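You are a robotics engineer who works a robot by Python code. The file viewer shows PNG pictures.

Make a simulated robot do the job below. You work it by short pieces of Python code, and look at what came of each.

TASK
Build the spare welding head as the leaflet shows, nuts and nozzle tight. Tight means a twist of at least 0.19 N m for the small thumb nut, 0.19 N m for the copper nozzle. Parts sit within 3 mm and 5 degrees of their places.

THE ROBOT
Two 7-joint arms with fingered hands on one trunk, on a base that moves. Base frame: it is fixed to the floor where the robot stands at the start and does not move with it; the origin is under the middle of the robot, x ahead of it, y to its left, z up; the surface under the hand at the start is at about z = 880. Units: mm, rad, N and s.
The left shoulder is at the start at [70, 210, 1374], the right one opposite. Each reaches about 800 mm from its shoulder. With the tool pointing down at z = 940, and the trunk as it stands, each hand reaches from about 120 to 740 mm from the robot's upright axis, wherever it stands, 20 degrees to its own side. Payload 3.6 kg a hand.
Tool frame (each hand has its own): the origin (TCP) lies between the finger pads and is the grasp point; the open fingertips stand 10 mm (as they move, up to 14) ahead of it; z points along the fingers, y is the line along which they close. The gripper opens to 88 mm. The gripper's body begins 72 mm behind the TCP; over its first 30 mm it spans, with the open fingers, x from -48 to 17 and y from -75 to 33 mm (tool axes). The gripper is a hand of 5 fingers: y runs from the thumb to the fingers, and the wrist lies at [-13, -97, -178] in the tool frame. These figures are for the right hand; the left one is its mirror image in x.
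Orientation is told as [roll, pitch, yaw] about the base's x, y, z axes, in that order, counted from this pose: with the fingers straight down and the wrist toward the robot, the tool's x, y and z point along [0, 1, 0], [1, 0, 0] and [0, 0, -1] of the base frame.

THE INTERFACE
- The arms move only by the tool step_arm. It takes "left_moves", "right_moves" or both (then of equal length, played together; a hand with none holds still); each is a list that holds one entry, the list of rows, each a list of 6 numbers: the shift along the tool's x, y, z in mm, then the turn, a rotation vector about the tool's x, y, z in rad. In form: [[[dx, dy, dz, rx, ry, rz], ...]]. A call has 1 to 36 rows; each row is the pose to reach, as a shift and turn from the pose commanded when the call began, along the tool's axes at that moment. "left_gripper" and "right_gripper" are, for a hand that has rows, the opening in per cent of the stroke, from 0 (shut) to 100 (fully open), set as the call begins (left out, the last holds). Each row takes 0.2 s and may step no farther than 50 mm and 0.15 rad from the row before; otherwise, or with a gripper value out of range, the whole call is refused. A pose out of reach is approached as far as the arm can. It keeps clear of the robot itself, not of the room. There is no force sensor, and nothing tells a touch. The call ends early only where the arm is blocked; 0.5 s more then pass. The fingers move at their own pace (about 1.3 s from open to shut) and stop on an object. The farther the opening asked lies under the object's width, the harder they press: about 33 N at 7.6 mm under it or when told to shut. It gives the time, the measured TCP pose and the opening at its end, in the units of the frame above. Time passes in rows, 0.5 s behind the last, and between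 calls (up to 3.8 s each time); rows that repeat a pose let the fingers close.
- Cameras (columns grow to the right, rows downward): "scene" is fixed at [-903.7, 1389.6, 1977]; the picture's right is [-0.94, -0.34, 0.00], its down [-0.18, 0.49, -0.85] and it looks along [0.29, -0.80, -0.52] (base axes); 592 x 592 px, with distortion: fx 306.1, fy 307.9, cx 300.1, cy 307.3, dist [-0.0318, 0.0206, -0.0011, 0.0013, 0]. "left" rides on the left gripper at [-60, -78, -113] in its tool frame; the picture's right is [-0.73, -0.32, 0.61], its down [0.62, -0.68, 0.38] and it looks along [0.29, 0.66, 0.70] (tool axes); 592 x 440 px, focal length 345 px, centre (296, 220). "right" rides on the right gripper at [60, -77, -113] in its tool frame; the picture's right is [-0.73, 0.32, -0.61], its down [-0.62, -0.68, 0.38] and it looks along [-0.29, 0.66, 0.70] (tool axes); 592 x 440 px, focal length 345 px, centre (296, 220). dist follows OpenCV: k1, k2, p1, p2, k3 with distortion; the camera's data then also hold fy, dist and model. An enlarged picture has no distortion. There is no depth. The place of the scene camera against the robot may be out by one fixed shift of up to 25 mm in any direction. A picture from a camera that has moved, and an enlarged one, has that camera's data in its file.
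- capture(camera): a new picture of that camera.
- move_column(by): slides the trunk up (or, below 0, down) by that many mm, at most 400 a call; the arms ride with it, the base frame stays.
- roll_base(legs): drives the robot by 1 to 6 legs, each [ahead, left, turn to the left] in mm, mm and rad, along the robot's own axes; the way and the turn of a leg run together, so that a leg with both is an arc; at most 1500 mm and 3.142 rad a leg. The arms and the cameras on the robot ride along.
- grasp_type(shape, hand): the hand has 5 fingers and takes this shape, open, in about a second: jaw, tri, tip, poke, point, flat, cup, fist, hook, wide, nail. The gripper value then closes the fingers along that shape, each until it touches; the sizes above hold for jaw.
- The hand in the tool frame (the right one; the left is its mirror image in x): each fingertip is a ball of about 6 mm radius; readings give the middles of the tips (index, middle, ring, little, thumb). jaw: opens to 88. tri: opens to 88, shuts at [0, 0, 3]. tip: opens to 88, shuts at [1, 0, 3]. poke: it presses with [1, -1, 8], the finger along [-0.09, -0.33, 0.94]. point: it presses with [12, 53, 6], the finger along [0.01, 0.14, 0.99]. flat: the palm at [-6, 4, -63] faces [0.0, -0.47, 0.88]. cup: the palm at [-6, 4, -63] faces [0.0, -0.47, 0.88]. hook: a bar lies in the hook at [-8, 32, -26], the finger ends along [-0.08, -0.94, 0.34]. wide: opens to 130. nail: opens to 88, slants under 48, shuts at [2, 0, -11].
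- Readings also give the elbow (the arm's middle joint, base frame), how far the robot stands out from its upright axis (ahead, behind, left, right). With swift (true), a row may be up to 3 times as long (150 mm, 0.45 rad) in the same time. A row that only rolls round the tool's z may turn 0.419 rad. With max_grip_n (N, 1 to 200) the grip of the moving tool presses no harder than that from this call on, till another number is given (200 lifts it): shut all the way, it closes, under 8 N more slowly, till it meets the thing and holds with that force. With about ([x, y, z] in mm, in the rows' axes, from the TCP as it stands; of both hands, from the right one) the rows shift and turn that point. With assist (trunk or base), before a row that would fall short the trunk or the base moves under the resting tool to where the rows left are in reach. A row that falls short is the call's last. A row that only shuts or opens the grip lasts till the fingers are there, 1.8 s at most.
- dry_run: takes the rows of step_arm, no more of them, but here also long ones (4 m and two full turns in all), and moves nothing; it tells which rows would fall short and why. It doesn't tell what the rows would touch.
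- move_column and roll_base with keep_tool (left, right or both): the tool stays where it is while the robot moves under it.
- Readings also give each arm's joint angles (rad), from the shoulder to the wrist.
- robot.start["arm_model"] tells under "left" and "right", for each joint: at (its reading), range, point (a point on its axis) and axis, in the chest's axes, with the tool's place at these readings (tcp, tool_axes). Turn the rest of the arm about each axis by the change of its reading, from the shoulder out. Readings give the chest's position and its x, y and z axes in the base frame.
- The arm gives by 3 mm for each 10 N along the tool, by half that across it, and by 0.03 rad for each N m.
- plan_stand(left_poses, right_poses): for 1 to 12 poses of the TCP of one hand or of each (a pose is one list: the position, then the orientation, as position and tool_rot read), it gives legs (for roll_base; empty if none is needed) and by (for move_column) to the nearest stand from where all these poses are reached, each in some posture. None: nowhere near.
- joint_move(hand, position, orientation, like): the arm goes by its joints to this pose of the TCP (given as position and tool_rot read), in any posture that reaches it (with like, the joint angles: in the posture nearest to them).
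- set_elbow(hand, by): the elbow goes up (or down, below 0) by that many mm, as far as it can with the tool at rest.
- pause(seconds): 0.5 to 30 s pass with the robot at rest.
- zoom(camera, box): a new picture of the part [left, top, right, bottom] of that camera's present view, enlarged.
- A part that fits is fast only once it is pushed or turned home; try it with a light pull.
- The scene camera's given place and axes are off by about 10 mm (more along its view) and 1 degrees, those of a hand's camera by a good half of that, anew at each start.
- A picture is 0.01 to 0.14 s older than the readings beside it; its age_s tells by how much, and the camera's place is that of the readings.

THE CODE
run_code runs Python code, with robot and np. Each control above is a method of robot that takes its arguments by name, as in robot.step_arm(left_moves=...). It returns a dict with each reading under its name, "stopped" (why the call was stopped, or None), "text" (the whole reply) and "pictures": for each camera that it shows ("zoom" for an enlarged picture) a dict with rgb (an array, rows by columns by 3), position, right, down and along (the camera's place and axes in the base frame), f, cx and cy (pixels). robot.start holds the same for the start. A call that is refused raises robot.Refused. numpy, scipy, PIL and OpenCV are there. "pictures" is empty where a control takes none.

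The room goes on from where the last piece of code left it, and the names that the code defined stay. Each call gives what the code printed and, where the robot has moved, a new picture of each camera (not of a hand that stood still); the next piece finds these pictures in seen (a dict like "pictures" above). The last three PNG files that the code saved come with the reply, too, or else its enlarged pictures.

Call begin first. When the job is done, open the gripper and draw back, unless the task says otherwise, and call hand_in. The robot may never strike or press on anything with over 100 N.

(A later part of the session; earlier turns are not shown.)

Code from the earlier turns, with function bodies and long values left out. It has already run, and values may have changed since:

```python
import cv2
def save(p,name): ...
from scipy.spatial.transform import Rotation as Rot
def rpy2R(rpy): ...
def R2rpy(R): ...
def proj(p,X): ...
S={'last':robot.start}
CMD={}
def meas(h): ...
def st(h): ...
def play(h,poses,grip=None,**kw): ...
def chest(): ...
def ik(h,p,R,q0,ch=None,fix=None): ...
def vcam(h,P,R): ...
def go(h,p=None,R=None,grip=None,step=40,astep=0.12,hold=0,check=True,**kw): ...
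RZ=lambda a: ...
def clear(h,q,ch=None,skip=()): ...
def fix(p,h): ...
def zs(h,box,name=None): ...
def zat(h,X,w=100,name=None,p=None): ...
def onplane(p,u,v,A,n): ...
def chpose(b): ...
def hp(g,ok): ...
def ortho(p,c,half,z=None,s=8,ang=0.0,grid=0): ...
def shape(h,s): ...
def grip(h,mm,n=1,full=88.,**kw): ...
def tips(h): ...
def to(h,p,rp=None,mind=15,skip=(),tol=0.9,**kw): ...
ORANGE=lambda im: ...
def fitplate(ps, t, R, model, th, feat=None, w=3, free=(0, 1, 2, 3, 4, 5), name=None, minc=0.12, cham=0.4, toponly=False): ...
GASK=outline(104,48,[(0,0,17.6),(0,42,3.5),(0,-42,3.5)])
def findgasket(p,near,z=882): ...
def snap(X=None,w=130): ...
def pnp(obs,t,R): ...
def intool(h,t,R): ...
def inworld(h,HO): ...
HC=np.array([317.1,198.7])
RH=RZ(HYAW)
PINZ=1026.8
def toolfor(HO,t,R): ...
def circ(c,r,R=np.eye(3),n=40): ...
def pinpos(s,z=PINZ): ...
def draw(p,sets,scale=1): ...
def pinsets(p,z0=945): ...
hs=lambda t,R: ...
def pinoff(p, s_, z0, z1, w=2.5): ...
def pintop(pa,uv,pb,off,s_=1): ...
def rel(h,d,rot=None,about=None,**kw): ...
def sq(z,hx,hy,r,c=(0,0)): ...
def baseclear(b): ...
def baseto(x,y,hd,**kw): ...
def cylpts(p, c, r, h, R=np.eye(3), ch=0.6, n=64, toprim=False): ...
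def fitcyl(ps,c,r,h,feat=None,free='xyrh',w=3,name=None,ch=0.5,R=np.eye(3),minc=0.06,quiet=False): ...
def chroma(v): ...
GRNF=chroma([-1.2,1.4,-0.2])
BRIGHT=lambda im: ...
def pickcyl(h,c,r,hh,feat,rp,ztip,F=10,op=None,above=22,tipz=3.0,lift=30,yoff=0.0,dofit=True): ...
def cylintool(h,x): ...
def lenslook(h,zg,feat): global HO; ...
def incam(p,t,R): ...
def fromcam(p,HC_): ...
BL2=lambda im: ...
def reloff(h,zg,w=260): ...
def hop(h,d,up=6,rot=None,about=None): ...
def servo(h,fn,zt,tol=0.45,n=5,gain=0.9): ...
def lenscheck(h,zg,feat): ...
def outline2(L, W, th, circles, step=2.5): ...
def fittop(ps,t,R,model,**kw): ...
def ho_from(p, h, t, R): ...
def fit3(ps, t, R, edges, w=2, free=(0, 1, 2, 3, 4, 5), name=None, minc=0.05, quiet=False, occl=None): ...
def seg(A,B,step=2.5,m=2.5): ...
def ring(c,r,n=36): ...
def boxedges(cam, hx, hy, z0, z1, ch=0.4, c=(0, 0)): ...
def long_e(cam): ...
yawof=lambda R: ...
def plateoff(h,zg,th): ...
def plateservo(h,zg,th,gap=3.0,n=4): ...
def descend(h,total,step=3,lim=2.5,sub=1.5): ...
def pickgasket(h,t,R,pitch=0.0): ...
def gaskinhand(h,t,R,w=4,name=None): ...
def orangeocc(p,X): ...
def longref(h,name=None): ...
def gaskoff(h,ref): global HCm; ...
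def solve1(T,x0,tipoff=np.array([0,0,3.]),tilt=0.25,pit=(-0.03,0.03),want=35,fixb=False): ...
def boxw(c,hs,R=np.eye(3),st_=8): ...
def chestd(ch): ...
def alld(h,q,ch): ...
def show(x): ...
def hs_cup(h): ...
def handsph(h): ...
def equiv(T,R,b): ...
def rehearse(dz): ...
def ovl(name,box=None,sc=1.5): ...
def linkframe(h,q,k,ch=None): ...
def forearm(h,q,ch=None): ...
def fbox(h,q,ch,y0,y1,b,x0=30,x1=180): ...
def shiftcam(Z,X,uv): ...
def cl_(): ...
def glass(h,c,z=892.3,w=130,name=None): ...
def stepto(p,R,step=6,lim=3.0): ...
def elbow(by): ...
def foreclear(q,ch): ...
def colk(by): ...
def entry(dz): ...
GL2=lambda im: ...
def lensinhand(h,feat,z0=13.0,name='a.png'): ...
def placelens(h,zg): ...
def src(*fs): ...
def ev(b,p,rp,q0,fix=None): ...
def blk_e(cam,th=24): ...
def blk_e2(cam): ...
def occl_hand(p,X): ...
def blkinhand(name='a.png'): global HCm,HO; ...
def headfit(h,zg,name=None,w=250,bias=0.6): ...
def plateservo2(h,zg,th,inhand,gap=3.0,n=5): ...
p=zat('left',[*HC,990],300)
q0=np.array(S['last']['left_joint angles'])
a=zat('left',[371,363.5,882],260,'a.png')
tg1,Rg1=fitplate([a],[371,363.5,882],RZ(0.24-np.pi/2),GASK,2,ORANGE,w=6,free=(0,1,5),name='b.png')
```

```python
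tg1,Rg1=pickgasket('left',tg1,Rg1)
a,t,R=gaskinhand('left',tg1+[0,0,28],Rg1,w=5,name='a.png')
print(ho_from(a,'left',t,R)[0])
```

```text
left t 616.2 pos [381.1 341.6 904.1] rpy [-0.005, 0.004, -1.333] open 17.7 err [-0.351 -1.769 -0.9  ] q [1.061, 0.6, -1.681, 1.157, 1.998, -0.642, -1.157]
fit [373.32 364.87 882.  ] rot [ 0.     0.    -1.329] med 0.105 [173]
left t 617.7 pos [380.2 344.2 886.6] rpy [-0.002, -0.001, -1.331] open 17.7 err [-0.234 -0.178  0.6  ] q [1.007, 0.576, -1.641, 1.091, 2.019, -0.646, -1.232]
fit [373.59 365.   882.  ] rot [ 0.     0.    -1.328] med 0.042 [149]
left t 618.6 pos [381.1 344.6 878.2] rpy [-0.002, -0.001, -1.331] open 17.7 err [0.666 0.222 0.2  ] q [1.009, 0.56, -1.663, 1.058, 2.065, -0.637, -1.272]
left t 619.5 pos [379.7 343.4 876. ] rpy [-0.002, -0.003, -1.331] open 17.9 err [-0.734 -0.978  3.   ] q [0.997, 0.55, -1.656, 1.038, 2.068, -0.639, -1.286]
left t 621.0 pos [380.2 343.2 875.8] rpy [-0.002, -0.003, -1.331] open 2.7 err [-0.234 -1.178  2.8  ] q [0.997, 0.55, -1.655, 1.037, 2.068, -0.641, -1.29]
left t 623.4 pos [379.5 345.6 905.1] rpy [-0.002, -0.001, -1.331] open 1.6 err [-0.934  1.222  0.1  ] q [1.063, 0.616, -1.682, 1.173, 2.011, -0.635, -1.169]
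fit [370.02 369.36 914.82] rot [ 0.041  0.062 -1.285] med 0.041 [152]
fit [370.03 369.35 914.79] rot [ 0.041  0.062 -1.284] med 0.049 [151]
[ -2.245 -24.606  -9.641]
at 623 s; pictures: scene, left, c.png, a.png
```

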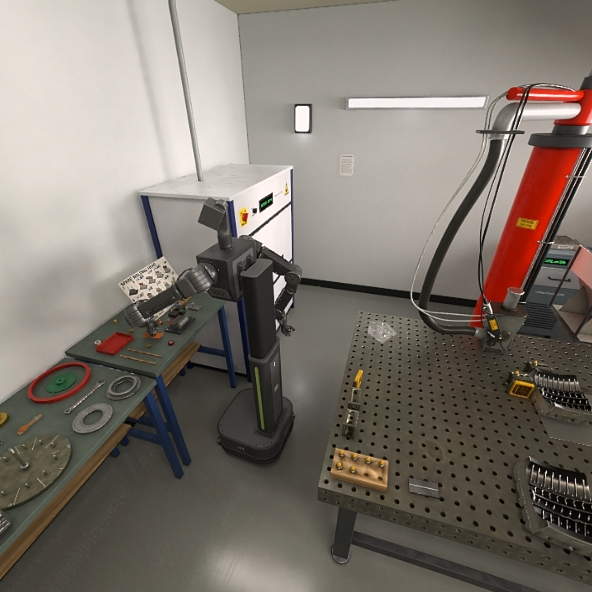

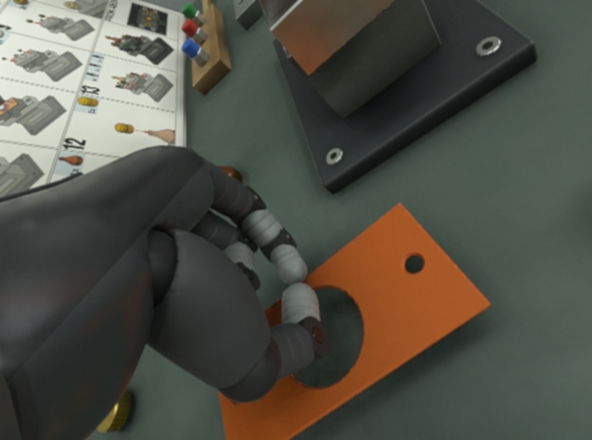

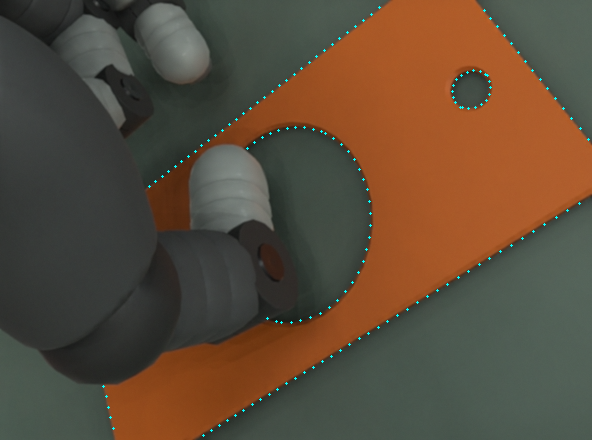

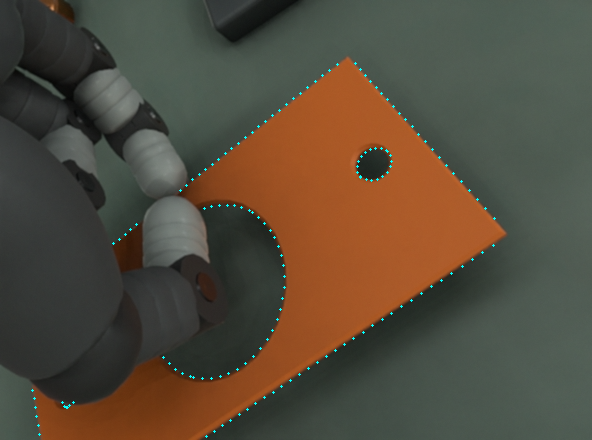

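```python
HCm=incam(a,t,R);HO=ho_from(a,'left',t,R)
to('left',[380,400,960],[0,0,-1.33],mind=None,step=12,tol=None)
to('left',[360,440,1050],[0,0,-0.6],mind=None,step=15,astep=0.07,tol=None)
cp=chest()[0]
to('left',[cp[0]+515,cp[1]+268,1050],[0,0,0.04],mind=None,step=15,astep=0.07,tol=None)
a,t,R=gaskinhand('left',None,None,w=5,name='a.png');HCm=incam(a,t,R);HO=ho_from(a,'left',t,R);print(HO[0])
```

```text
left t 625.3 pos [378.7 400.4 960.8] rpy [-0.002, -0.003, -1.331] open 1.5 err [-1.3  0.4  0.8] q [1.159, 0.801, -1.672, 1.321, 2.04, -0.733, -1.173]
left t 628.0 pos [ 358.3  440.8 1050.7] rpy [0.002, -0.005, -0.601] open 0.6 err [-1.7  0.8  0.7] q [1.445, 1.117, -1.881, 1.88, 1.14, -0.559, 0.368]
left t 630.6 pos [ 365.8  473.9 1051.8] rpy [-0.007, -0.009, 0.044] open 0.0 err [-2.   1.3  1.8] q [1.311, 1.121, -1.737, 1.967, 0.648, -0.934, 1.253]
fit [ 344.94  469.84 1044.97] rot [ 0.061 -0.482  0.082] med 0.079 [119]
fit [ 343.92  469.81 1045.69] rot [ 0.035 -0.642  0.082] med 0.06 [137]
[ -2.033 -22.629   4.716]
at 631 s; pictures: scene, left, a.png
```

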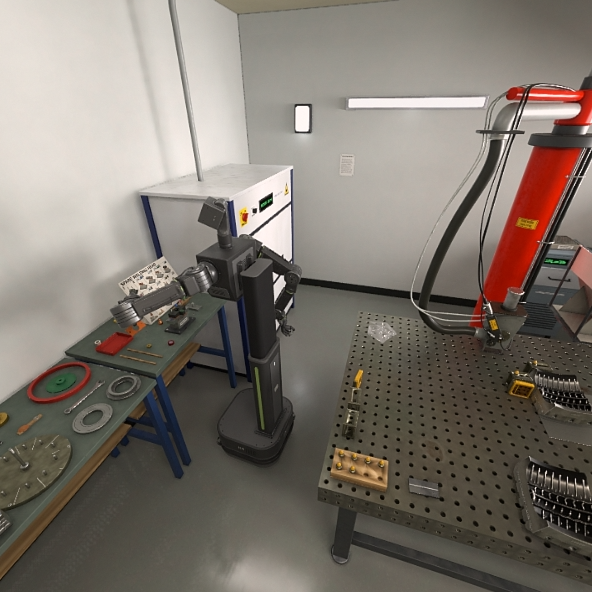

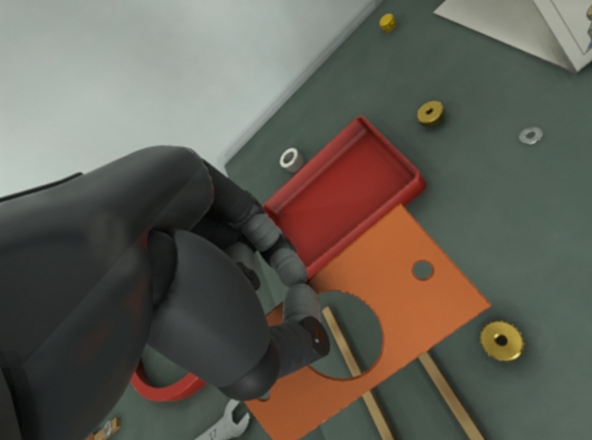

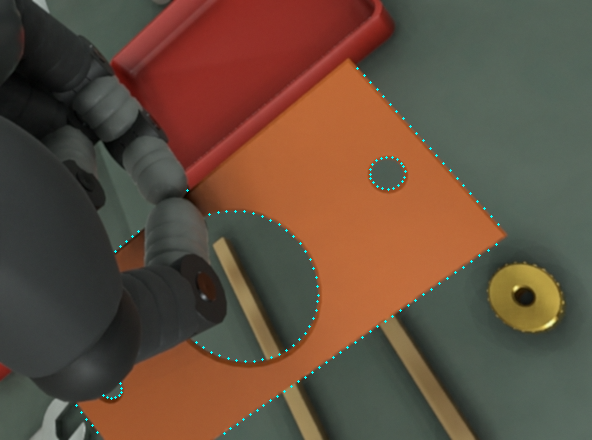

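```python
to('left',[396,368,985],[0,0,0.04],mind=None,step=15,tol=None)
to('left',[396,364,915],[0,0,0.04],mind=None,step=12,tol=None)
for i in range(2):
    a,t,R=gaskinhand('left',None,None,w=4,name='a.png');HCm=incam(a,t,R);HO=ho_from(a,'left',t,R);print(HO[0])
print(tips('left'))
```

```text
left t 633.0 pos [394.8 368.  985.3] rpy [-0.005, -0.006, 0.04] open 0.0 err [-1.2  0.   0.3] q [1.22, 0.744, -1.778, 1.747, 0.51, -1.007, 1.471]
left t 634.7 pos [394.6 364.2 916.2] rpy [-0.005, -0.006, 0.04] open 0.0 err [-1.4  0.2  1.2] q [1.101, 0.651, -1.812, 1.56, 0.389, -0.894, 1.546]
fit [373.22 362.08 911.35] rot [ 0.045 -0.711 -0.024] med 0.05 [154]
fit [373.22 362.06 911.36] rot [ 0.045 -0.711 -0.024] med 0.057 [154]
[ -0.297 -22.336   5.281]
fit [373.24 362.08 911.34] rot [ 0.045 -0.711 -0.024] med 0.058 [154]
fit [373.24 362.08 911.33] rot [ 0.045 -0.71  -0.024] med 0.056 [153]
[ -0.283 -22.317   5.318]
[[ -4.3   2.7 -10.6]
 [  7.1  -1.6 -48.8]
 [ 20.9  -4.6 -54. ]
 [ 31.4  -5.4 -58.2]
 [ -1.5  -8.6 -12.1]]
at 635 s; pictures: scene, left, a.png
```

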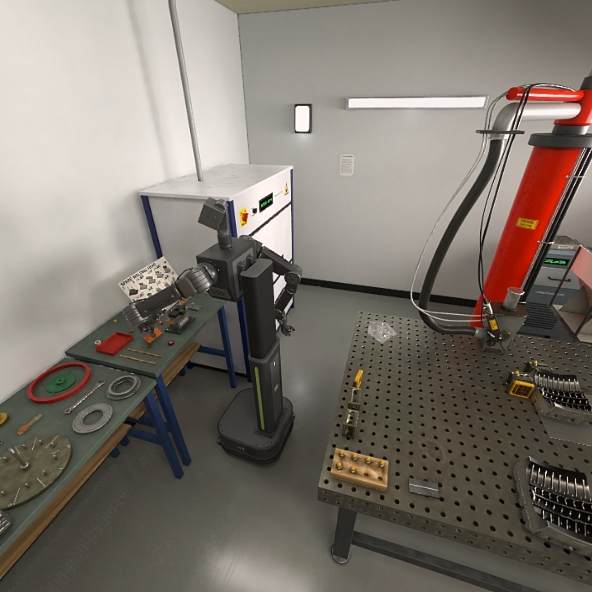

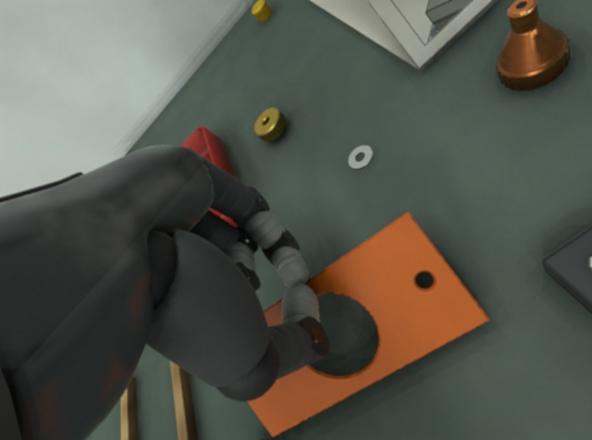

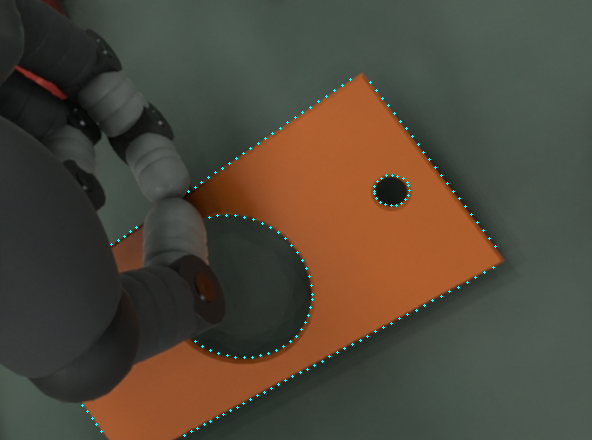

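```python
go('left',[396,364,902],step=4)
go('left',[403,364,888],step=3)
go('left',[406,364,877],step=3)
st('left')
grip('left',18,n=3,max_grip_n=200)
rel('left',[0,0,25],step=6)
rel('left',[0,0,45],step=15)
a=zat('left',[382,362,882],280,'a.png')
tg1,Rg1=fitplate([a],[382,362,882],RZ(0),GASK,2,ORANGE,w=7,free=(0,1,5),name='b.png')
```

```text
left t 638.6 pos [404.4 364.  877.1] rpy [-0.006, -0.004, 0.042] open 0.0 err [-1.6  0.   0.1] q [1.028, 0.572, -1.799, 1.382, 0.353, -0.799, 1.546]
fit [374.12 362.71 882.  ] rot [0.    0.    0.043] med 0.236 [202]
at 643 s; pictures: scene, left, a.png, b.png
```

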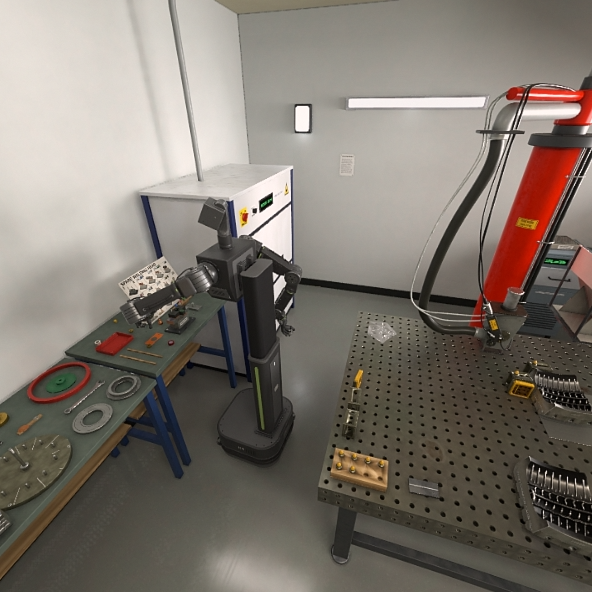

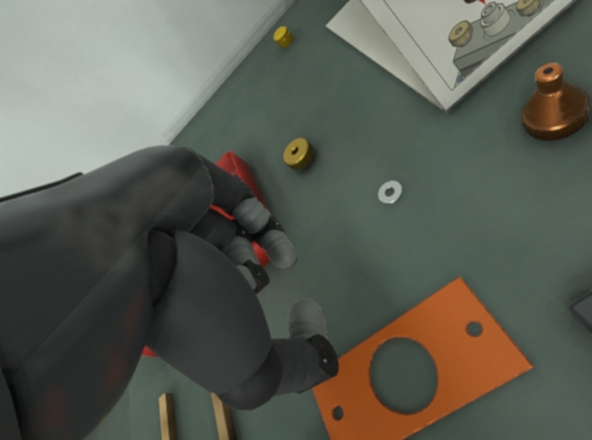

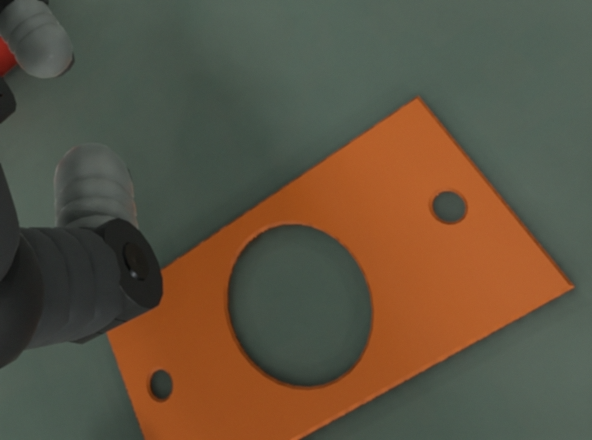

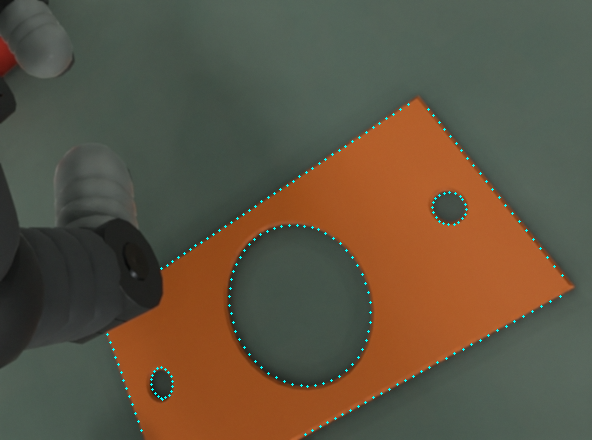

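```python
def pickgasket2(h,t,R,F=5,op=42):
    yaw=yawof(R)-np.pi/2
    Pf=lambda t,R:(t+R@[2.5,-35.4,0])*[1,1,0]
    to(h,Pf(t,R)+[0,0,905],[0,0,yaw],mind=None,step=15,tol=None,grip=op/0.88,max_grip_n=200)
    a=zat(h,t,330);t2,R=fitplate([a],t,R,GASK,2,ORANGE,free=(0,1,5),name='c.png')
    if np.linalg.norm(t2-t)>4: raise RuntimeError('moved?')
    t=t2;yaw=yawof(R)-np.pi/2;P=Pf(t,R)
    to(h,P+[0,0,888],[0,0,yaw],mind=None,step=15);print(tips(h)[[0,4]])
    a=zat(h,t,330);t2,R=fitplate([a],t,R,GASK,2,ORANGE,free=(0,1,5),name='c.png')
    if np.linalg.norm(t2-t)>3: raise RuntimeError('moved?')
    return t,R,P
to('left',[385,380,975],[0,0,-0.7],tol=None)
to('left',[380,335,960],[0,0,-1.53],tol=None)
tg1,Rg1,Pg=pickgasket2('left',tg1,Rg1)
```

```text
left t 644.7 pos [383.1 380.3 975.5] rpy [-0.002, -0.007, -0.7] open 18.1 err [-1.9  0.3  0.5] q [1.492, 0.78, -2.187, 1.632, 0.998, -0.291, 0.602]
left t 646.6 pos [379.2 333.9 960.5] rpy [0.003, -0.007, -1.528] open 18.1 err [-0.8 -1.1  0.5] q [1.216, 0.635, -1.752, 1.255, 2.103, -0.777, -1.272]
left t 647.9 pos [376.6 327.6 906.5] rpy [0.001, -0.007, -1.526] open 41.2 err [-1.551  0.151  1.5  ] q [1.093, 0.536, -1.721, 1.073, 2.135, -0.754, -1.401]
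fit [375.03 365.44 882.  ] rot [0.    0.    0.049] med 0.068 [138]
left t 649.7 pos [377.3 331.1 890.4] rpy [-0.002, 0.004, -1.518] open 41.2 err [-1.96   0.898  2.4  ] q [1.054, 0.506, -1.698, 1.0, 2.136, -0.764, -1.442]
[[ -0.4  27.5 -11.3]
 [ -0.5 -28.3 -10.9]]
fit [375.31 366.62 882.  ] rot [0.    0.    0.048] med 0.054 [139]
at 650 s; pictures: scene, left, c.png
```

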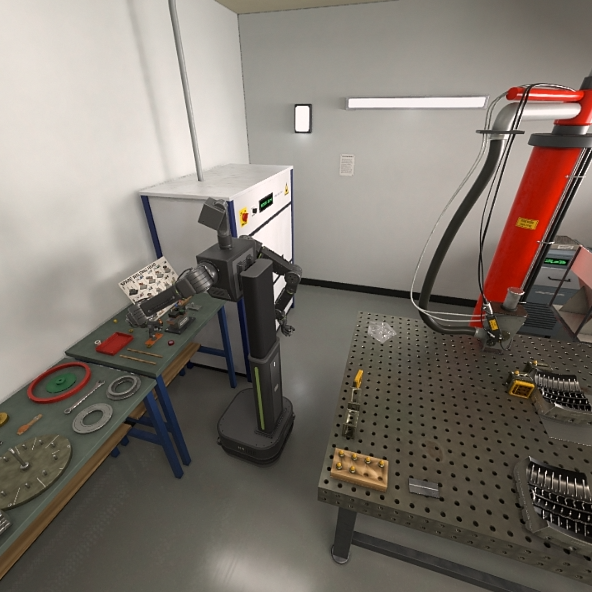

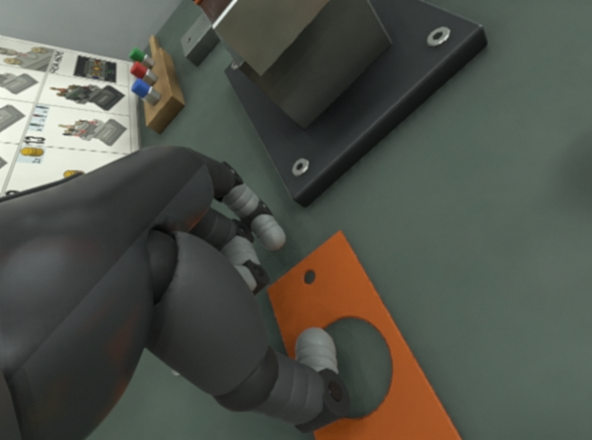

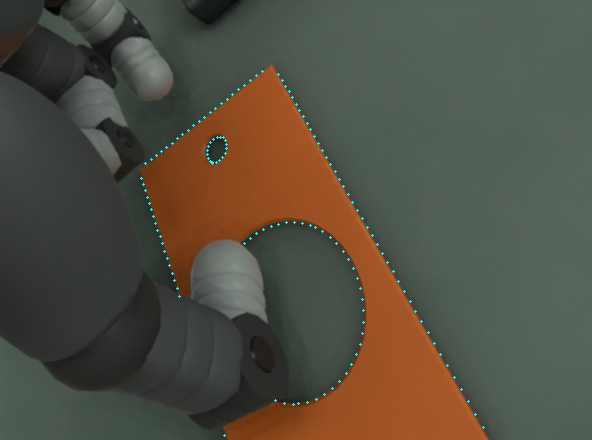

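```python
h='left'
rel(h,[0,0,-11],step=4);st(h)
rel(h,[0,0,-4],step=3);st(h)
e=meas(h)[0][2]-CMD[h][0][2]
if meas(h)[0][2]>876.5: rel(h,[0,0,-2]);st(h)
play(h,[CMD[h]]*4,grip=0,max_grip_n=5); st(h);print(tips(h)[[0,4]])
rel(h,[0,0,9],step=3);rel(h,[0,0,16],step=6);st(h)
a,t,R=gaskinhand('left',tg1+[0,0,22],Rg1,w=5,name='a.png')
HCm=incam(a,t,R);HO=ho_from(a,'left',t,R);print(HO[0])
```

```text
left t 650.9 pos [378.  330.4 877.4] rpy [-0.004, 0.004, -1.518] open 41.2 err [-1.26   0.198  0.4  ] q [1.044, 0.478, -1.716, 0.948, 2.18, -0.759, -1.489]
left t 651.7 pos [377.8 332.5 875.4] rpy [-0.002, 0.002, -1.518] open 41.1 err [-1.46   2.298  2.4  ] q [1.035, 0.471, -1.709, 0.932, 2.182, -0.763, -1.501]
left t 653.2 pos [377.9 331.9 876.1] rpy [-0.002, 0.002, -1.517] open 28.1 err [-1.36   1.698  3.1  ] q [1.035, 0.471, -1.709, 0.93, 2.182, -0.763, -1.501]
[[ -1.8  19.4 -11.2]
 [ -0.7 -21.8 -11.2]]
left t 655.3 pos [376.1 330.8 899. ] rpy [-0.002, 0.004, -1.518] open 27.1 err [-3.16   0.598  1.   ] q [1.086, 0.527, -1.726, 1.049, 2.142, -0.754, -1.412]
fit [375.14 366.21 899.01] rot [-0.052  0.007  0.035] med 0.071 [113]
fit [375.17 366.2  898.93] rot [-0.053  0.007  0.035] med 0.063 [107]
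[  0.668 -34.566   0.19 ]
at 655 s; pictures: scene, left, a.png
```

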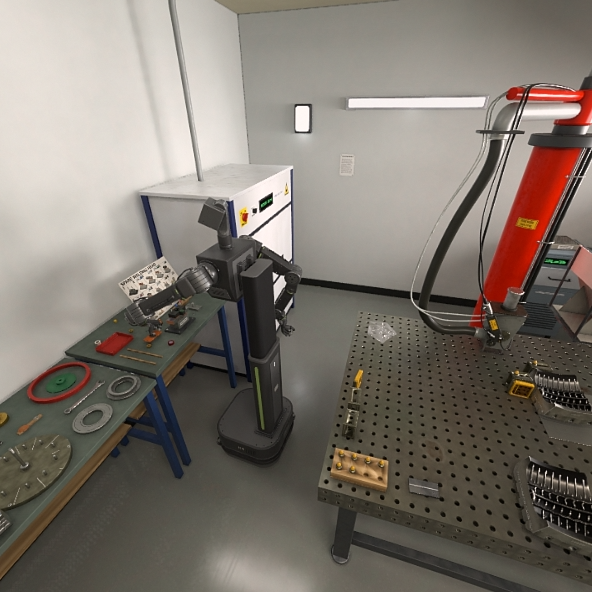

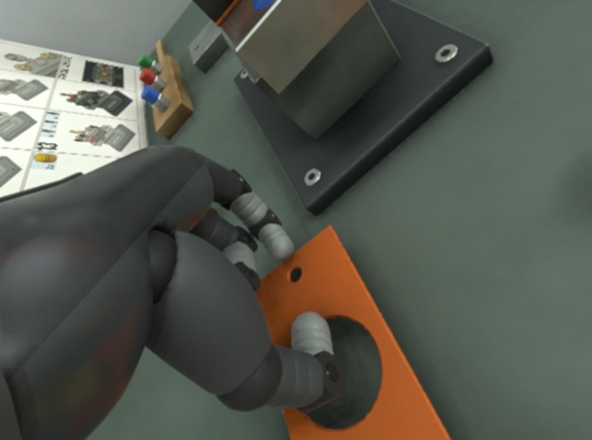

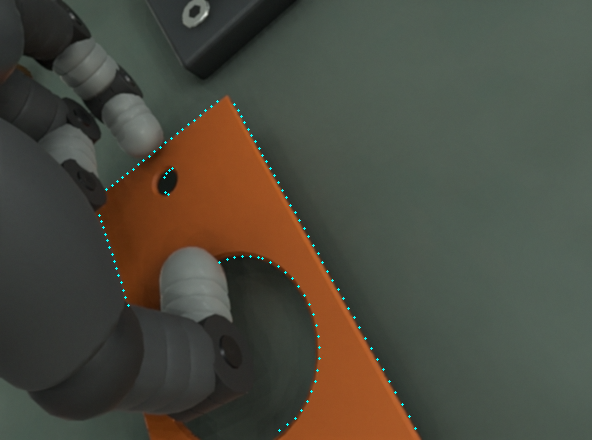

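```python
def gask2(t=None,R=None,w=4,name='a.png'):
    global HCm,HO
    a=zs('left',[200,210,508,439])
    if t is None: t,R=fromcam(a,HCm)
    t,R=fitplate([a],t,R,GASK,2,ORANGE,w=w);t,R=fitplate([a],t,R,GASK,2,ORANGE,w=2,name=name)
    HCm=incam(a,t,R);HO=ho_from(a,'left',t,R);print('in tool',HO[0].round(2),'open',S['last']['left_opening']);return a,t,R
a,t,R=gask2(t+[0,0,4],RZ(0.04),w=5)
rel(h,[0,15,10],step=10);rel(h,[0,-15,-10],step=10)
a,t,R=gask2()
play(h,[CMD[h]]*20)
a,t,R=gask2(name='b.png')
```

```text
fit [372.72 368.8  907.71] rot [ 0.049 -0.04   0.065] med 0.055 [123]
fit [372.68 368.83 907.8 ] rot [ 0.05  -0.038  0.065] med 0.053 [123]
in tool [ -1.69 -37.36  -8.66] open 27.1
fit [375.34 368.53 906.94] rot [ 0.021 -0.041  0.058] med 0.058 [121]
fit [375.33 368.55 906.97] rot [ 0.021 -0.04   0.058] med 0.052 [121]
in tool [ -1.52 -37.79  -7.67] open 27.2
fit [375.23 368.72 906.78] rot [ 0.021 -0.042  0.058] med 0.051 [121]
fit [375.23 368.72 906.76] rot [ 0.021 -0.042  0.058] med 0.056 [121]
in tool [ -1.63 -37.75  -7.55] open 27.2
at 661 s; pictures: scene, a.png, b.png
```

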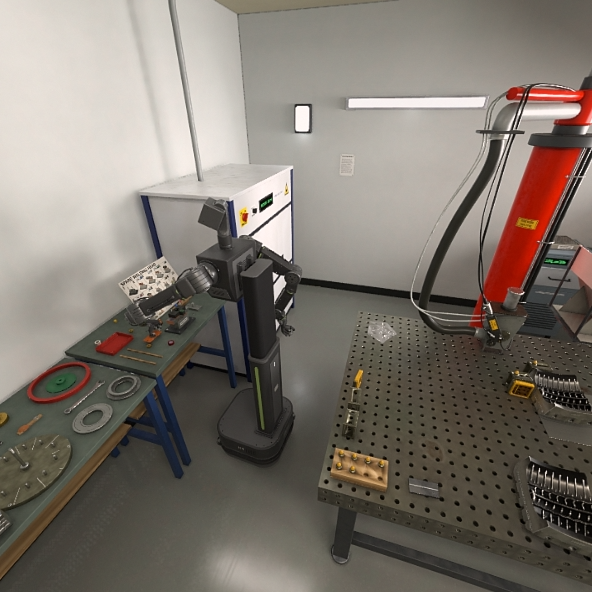

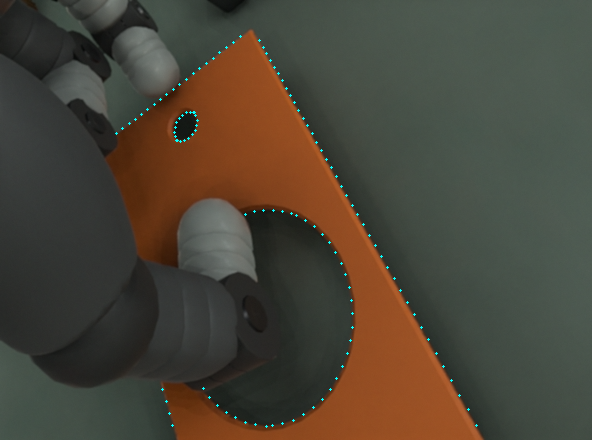

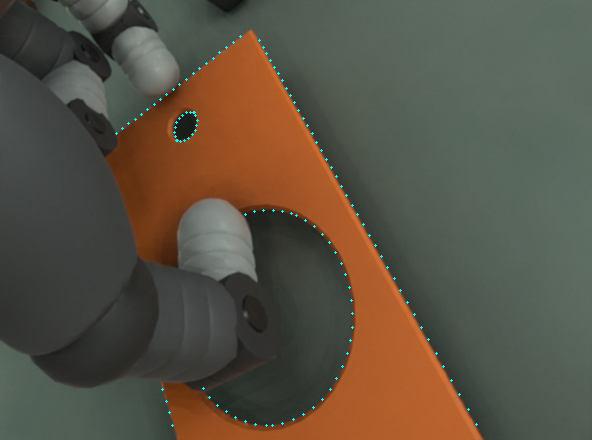

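```python
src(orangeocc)
Pt,Rt=toolfor(HO,[HC[0],HC[1]-1,PINZ+2+10],RH);print(Pt,R2rpy(Rt))
q=np.array(S['last']['left_joint angles'])
for P in ([370,335,1045],Pt,Pt-[0,0,35]):
    q,e=ik('left',np.array(P,float),Rt,q);print(P,q.round(2),round(e,1),{k:v[0] for k,v in clear('left',q).items() if v[0]<80})
go(h,[385,340,950],step=12)
go(h,[385,335,1045],Rt,step=15)
a,t,R=gask2()
go(h,[Pt[0],Pt[1],1045],Rt,step=15);st(h)
a,t,R=gask2()
```

```text
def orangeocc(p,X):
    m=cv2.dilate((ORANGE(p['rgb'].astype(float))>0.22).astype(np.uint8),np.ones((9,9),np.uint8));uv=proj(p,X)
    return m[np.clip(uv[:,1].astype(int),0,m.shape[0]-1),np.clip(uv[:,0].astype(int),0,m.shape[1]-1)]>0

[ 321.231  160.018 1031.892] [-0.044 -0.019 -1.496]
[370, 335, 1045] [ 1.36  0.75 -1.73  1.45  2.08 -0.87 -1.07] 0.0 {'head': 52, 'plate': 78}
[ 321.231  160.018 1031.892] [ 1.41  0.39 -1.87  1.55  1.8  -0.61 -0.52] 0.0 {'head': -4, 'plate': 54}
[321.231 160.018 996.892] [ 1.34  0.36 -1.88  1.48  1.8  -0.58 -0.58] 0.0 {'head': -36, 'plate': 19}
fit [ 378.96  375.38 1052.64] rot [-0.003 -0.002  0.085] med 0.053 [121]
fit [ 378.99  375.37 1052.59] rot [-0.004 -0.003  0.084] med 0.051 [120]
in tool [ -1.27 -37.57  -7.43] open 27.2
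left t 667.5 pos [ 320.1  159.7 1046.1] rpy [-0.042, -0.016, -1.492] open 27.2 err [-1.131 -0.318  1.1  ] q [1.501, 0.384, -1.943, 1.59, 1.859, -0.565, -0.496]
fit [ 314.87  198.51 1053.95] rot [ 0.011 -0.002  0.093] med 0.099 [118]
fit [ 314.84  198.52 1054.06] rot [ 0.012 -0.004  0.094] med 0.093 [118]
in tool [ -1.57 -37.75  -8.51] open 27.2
at 667 s; pictures: scene, left, a.png
```

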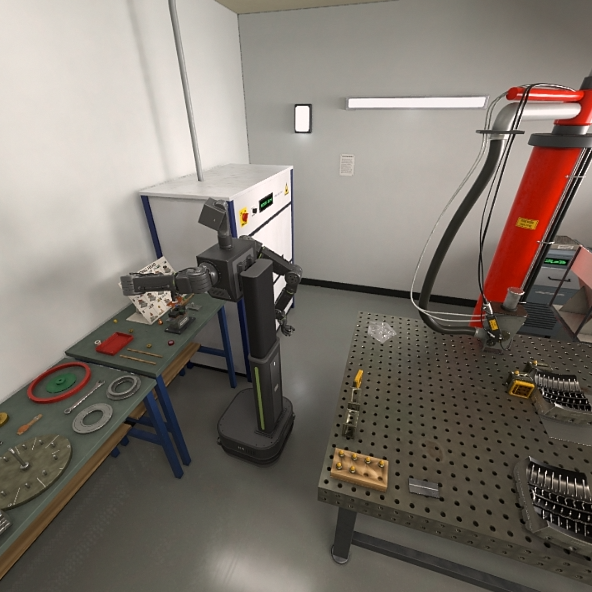

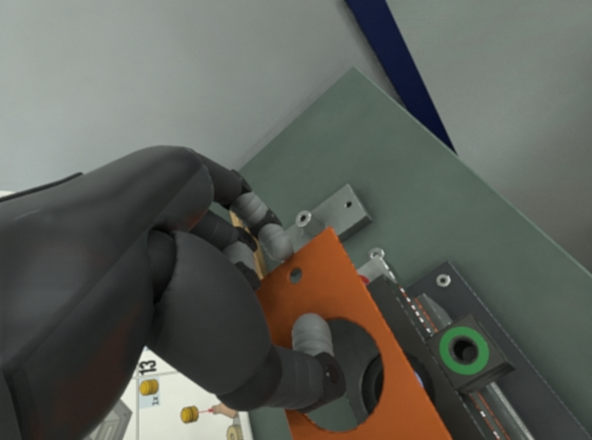

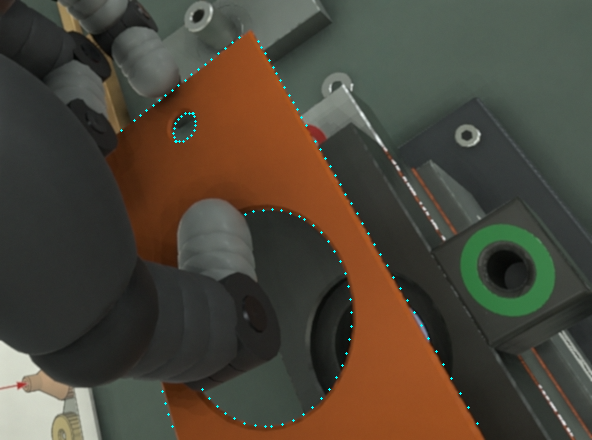

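```python
def blk_top(cam):
    return [ring((-36,0,0),9.65,48)+(GRNF,2.0),ring((0,0,0),18.1,48)+(None,0.5),seg((-23.8,-52,-0.2),(-23.8,-13,-0.2))+(None,0.6),seg((-23.8,13,-0.2),(-23.8,52,-0.2))+(None,0.6),
            seg((-24,-51.8,-0.2),(24,-51.8,-0.2))+(None,0.8),seg((-48,-11.7,-0.3),(-24,-11.7,-0.3))+(None,0.6),seg((-47.7,-12,-23.7),(-47.7,12,-23.7))+(None,0.6),seg((23.8,-52,-0.2),(23.8,52,-0.2))+(None,0.6)]
def occ2(p,X):
    f=fix(vcam('left',p['tcp'],p['R']),'left');uv=proj(f,X)
    poly=np.array([[0,0],[200,140],[298,240],[290,300],[335,315],[350,400],[300,440],[0,440]],np.float32)
    return orangeocc(p,X)|np.array([cv2.pointPolygonTest(poly,(float(a),float(b)),False)>=0 for a,b in uv])
def goff(name='b.png',zfree=True):
    a,t,R=gask2(w=2.5)
    q=zs('left',[290,225,578,439])
    tr,Rr=fit3([q],[HC[0],HC[1],995],RZ(0.085),blk_top,w=3,free=(0,1,5),minc=0.03,occl=occ2,name=name)
    tr2,Rr2=fit3([q],tr,Rr,blk_top,w=1.5,free=(0,1,2,5),minc=0.03,occl=occ2)
    d=t-(tr+tr2)/2;d[2]=t[2]-2-PINZ;e=Rot.from_matrix(RZ(0.079)@R.T).as_rotvec()
    print('off',d.round(2),'rot',e.round(3));return d,e,t
d,e,t=goff()
hop(h,[-d[0],-d[1],5-d[2]],up=1,rot=e*[0.7,0.7,1],about=t)
d,e,t=goff()
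```

```text
fit [ 314.87  198.5  1053.98] rot [ 0.01  -0.005  0.093] med 0.097 [117]
fit [ 314.85  198.51 1054.04] rot [ 0.011 -0.005  0.093] med 0.092 [117]
in tool [ -1.56 -37.73  -8.49] open 27.2
fit3 [317.59 199.39 995.  ] rot [0.    0.    0.079] med 0.163 116
fit3 [317.23 199.77 998.33] rot [0.    0.    0.075] med 0.05 97
off [-2.56 -1.07 25.24] rot [-0.012  0.004 -0.014]
fit [ 318.9   199.74 1034.07] rot [-0.013 -0.011  0.068] med 0.071 [120]
fit [ 318.89  199.74 1034.1 ] rot [-0.012 -0.011  0.068] med 0.072 [120]
in tool [ -1.41 -38.    -7.51] open 27.1
fit3 [318.91 200.14 995.  ] rot [0.    0.    0.101] med 0.162 111
fit3 [318.5  200.51 998.05] rot [0.    0.    0.093] med 0.077 99
off [ 0.18 -0.58  5.3 ] rot [0.011 0.012 0.011]
at 671 s; pictures: scene, left, a.png, b.png
```

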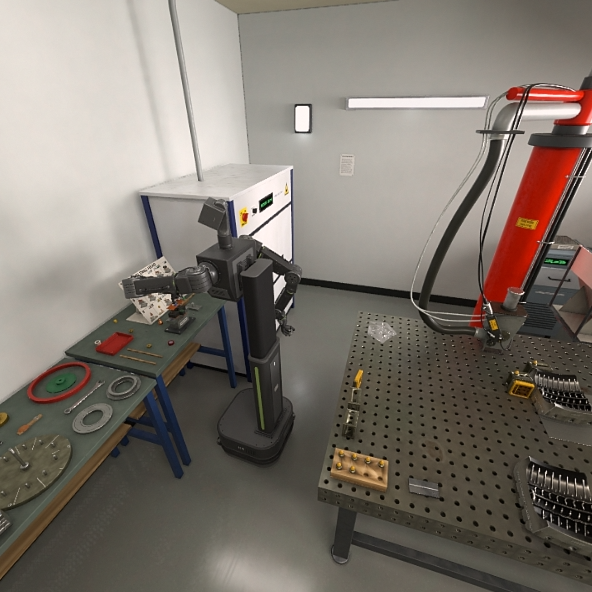

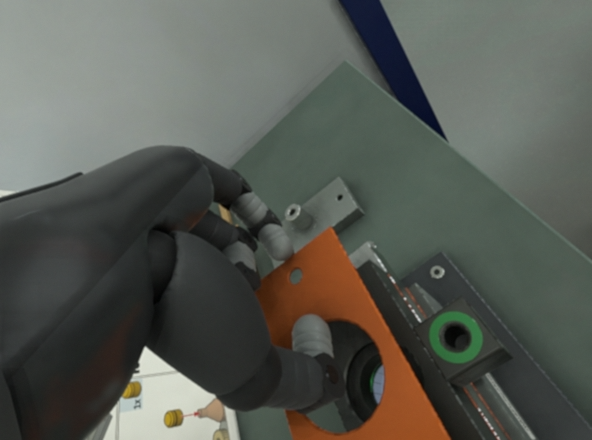

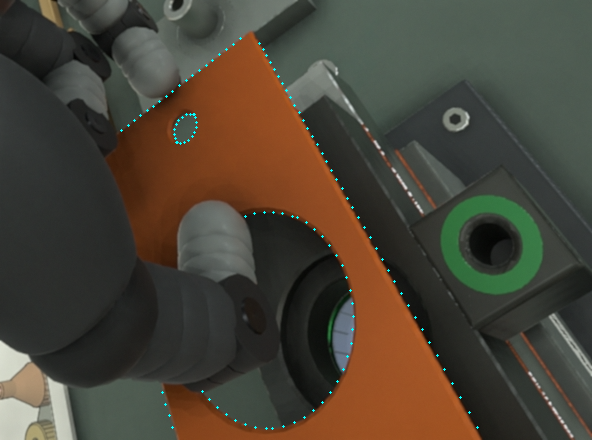

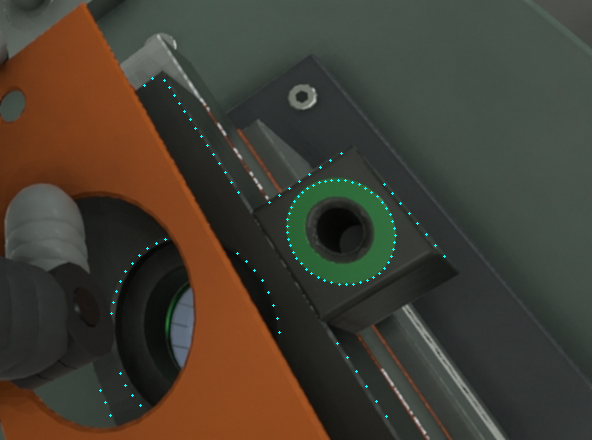

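```python
hop(h,[-0.1,0.4,-3.5],up=1,rot=[0.006,0.008,0.009],about=t)
d,e,t=goff()
a,t,R=gask2(w=2)
z=zat('left',t+R@[0,-42,0],60)
save(draw(z,[(circ(t+R@[0,-42,-2],3.5,n=30),(0,255,255)),(circ(t+R@[0,-42,-2-d[2]],2.1,n=20),(255,0,255))]),'c.png')
```

```text
fit [ 317.95  200.1  1030.77] rot [-0.013  0.014  0.081] med 0.087 [119]
fit [ 317.96  200.04 1030.75] rot [-0.011  0.013  0.081] med 0.086 [119]
in tool [ -1.6  -38.22  -7.58] open 27.2
fit3 [318.24 200.1  995.  ] rot [0.    0.    0.103] med 0.168 107
fit3 [317.75 200.6  998.8 ] rot [0.    0.    0.096] med 0.05 94
off [-0.03 -0.31  1.95] rot [ 0.012 -0.012 -0.002]
fit [ 317.95  200.12 1030.77] rot [-0.013  0.014  0.081] med 0.073 [120]
fit [ 317.98  200.06 1030.71] rot [-0.013  0.012  0.081] med 0.077 [120]
in tool [ -1.58 -38.24  -7.53] open 27.2
at 672 s; pictures: scene, left, b.png, a.png, c.png
```

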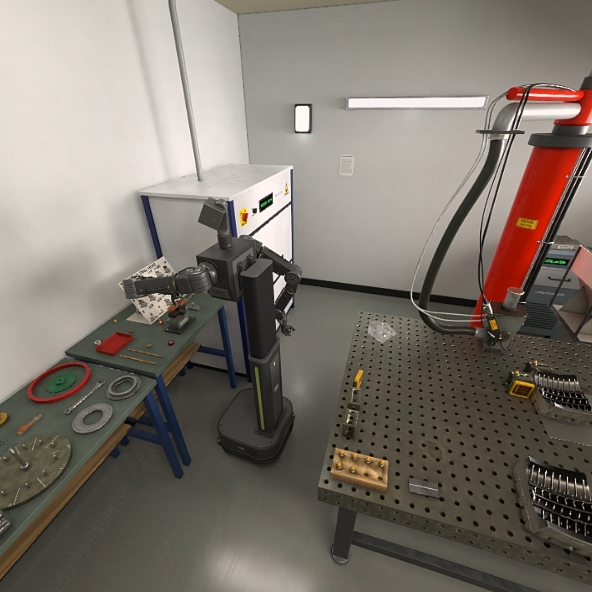

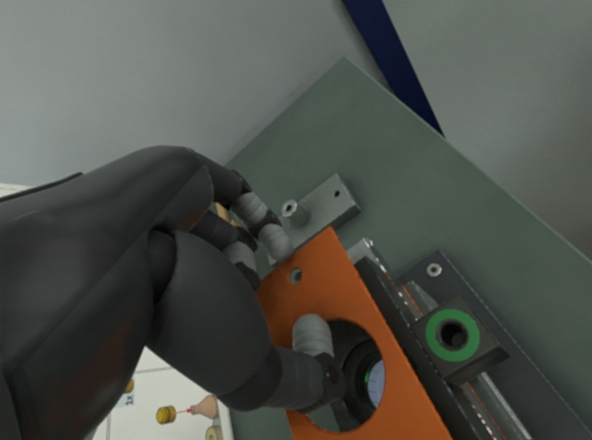

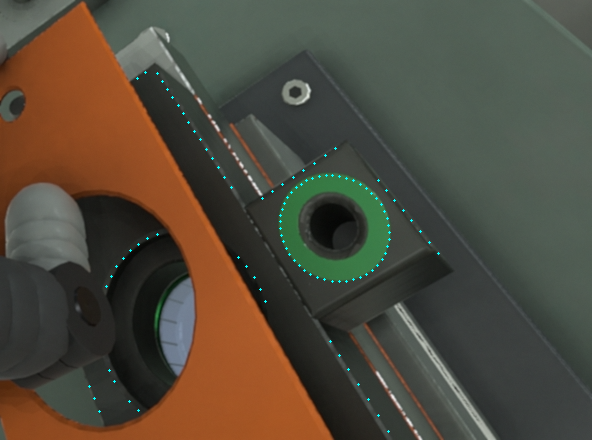

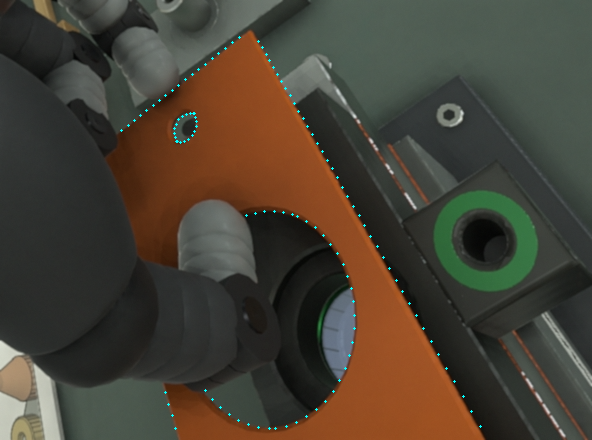

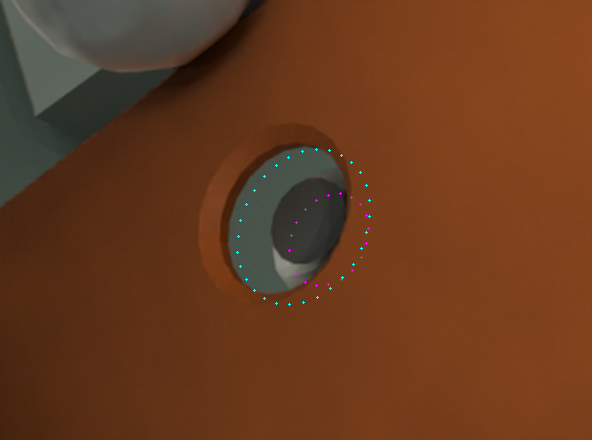

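```python
descend(h,3,step=3,sub=1)
a,t,R=gask2(w=2.5)
descend(h,4,step=4,sub=1)
a,t,R=gask2(w=3)
```

```text
z 1020.4 err [ 0.2 -0.3  2.1] drot [-0.001 -0.002  0.   ] open 27.2
fit [ 317.26  200.17 1027.79] rot [-0.006  0.013  0.084] med 0.084 [118]
fit [ 317.26  200.18 1027.81] rot [-0.006  0.013  0.084] med 0.078 [118]
in tool [ -1.91 -38.28  -7.82] open 27.2
 z 1015.1 err [-1.7 -0.7  0.8] drot [-0.001 -0.002  0.   ] open 27.2
fit [ 316.32  200.06 1023.47] rot [-0.006  0.015  0.087] med 0.074 [114]
fit [ 316.31  200.08 1023.49] rot [-0.006  0.015  0.087] med 0.087 [114]
in tool [ -1.97 -38.28  -7.9 ] open 27.2
at 675 s; pictures: scene, left, a.png
```

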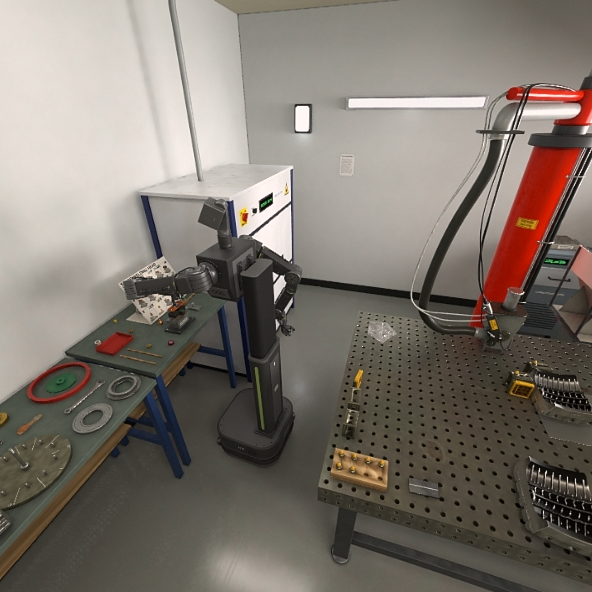

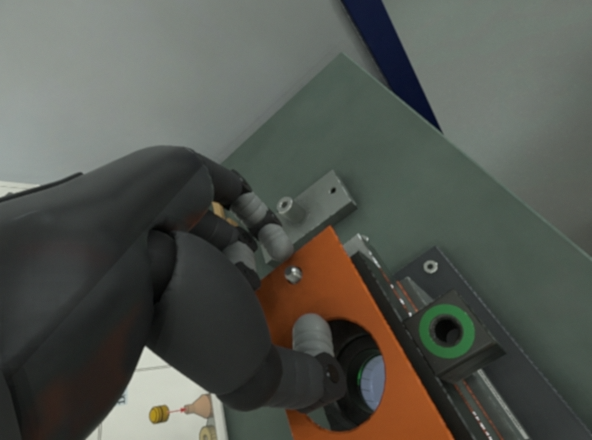

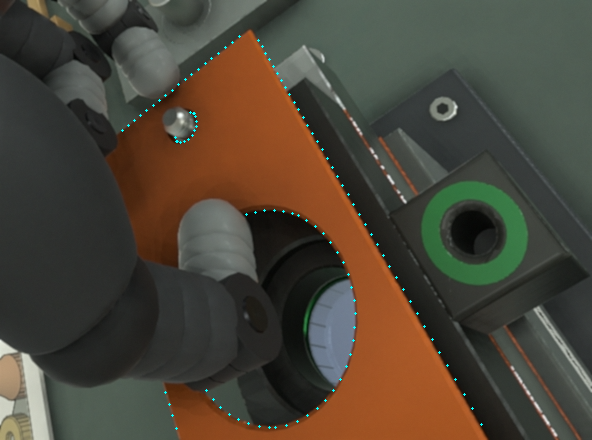

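```python
for i in range(3):
    ok=descend(h,5,step=5,sub=1.7)
    a,t,R=gask2(w=3)
    if not ok or abs(Rot.from_matrix(R).as_euler('xyz')[:2]).max()>0.05: break
```

```text
z 1010.6 err [-1.3  1.5  1.3] drot [-0.001 -0.002  0.   ] open 27.3
fit [ 316.51  200.46 1018.4 ] rot [0.004 0.015 0.086] med 0.086 [110]
fit [ 316.54  200.39 1018.27] rot [0.003 0.013 0.086] med 0.08 [111]
in tool [ -2.08 -37.99  -8.27] open 27.3
 z 1005.8 err [-1.5  0.8  1.5] drot [-0.001 -0.002  0.002] open 27.3
fit [ 317.43  199.82 1013.12] rot [ 0.003 -0.01   0.075] med 0.077 [110]
fit [ 317.43  199.78 1013.14] rot [ 0.005 -0.01   0.076] med 0.073 [109]
in tool [ -1.49 -37.34  -7.85] open 27.3
 z 1002.1 err [-2.   0.8  2.8] drot [-0.003 -0.002 -0.001] open 23.3
fit [ 316.96  199.41 1011.53] rot [ 0.129 -0.039  0.07 ] med 0.054 [104]
fit [ 316.95  199.42 1011.56] rot [ 0.13  -0.038  0.07 ] med 0.06 [105]
in tool [ -1.63 -35.3  -10.24] open 23.3
at 678 s; pictures: scene, left, a.png
```

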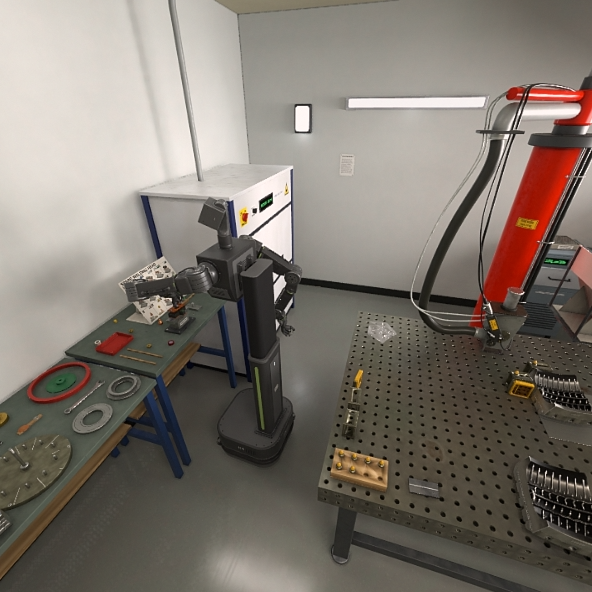

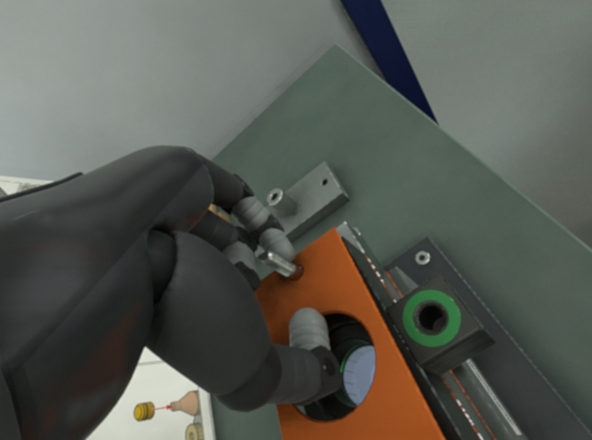

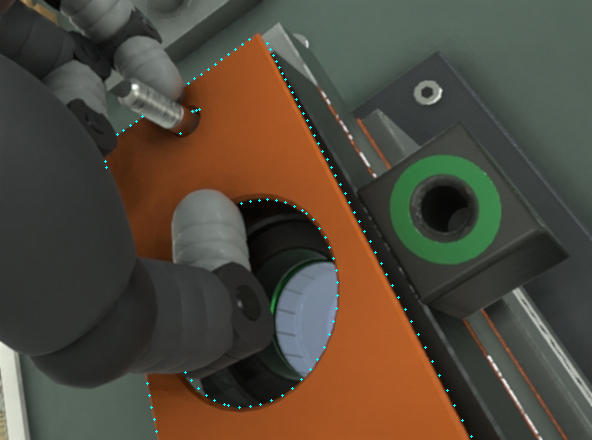

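```python
grip(h,40,n=3,max_grip_n=200)
st(h)
rel(h,[0,0,32],step=6)
rel(h,[0,0,40],step=15)
to(h,[310,200,1075],[0,0,-0.62],mind=None,tol=None)
p=zat(h,[*HC,1000],300)
tg,Rg=fitplate([p],[*HC,997],RH,GASK,2,ORANGE,w=4,name='a.png')
```

```text
left t 682.2 pos [ 320.4  163.1 1000. ] rpy [-0.054, -0.021, -1.502] open 41.4 err [-2.982  1.674  0.714] q [1.377, 0.356, -1.927, 1.477, 1.873, -0.552, -0.62]
left t 687.3 pos [ 308.6  201.3 1076. ] rpy [0.003, -0.004, -0.621] open 41.4 err [-1.4  1.3  1. ] q [1.571, 0.504, -1.955, 2.033, 0.731, -0.925, 1.264]
fit [317.02 197.68 996.74] rot [ 0.   -0.02  0.08] med 0.068 [167]
at 687 s; pictures: scene, left, a.png
```

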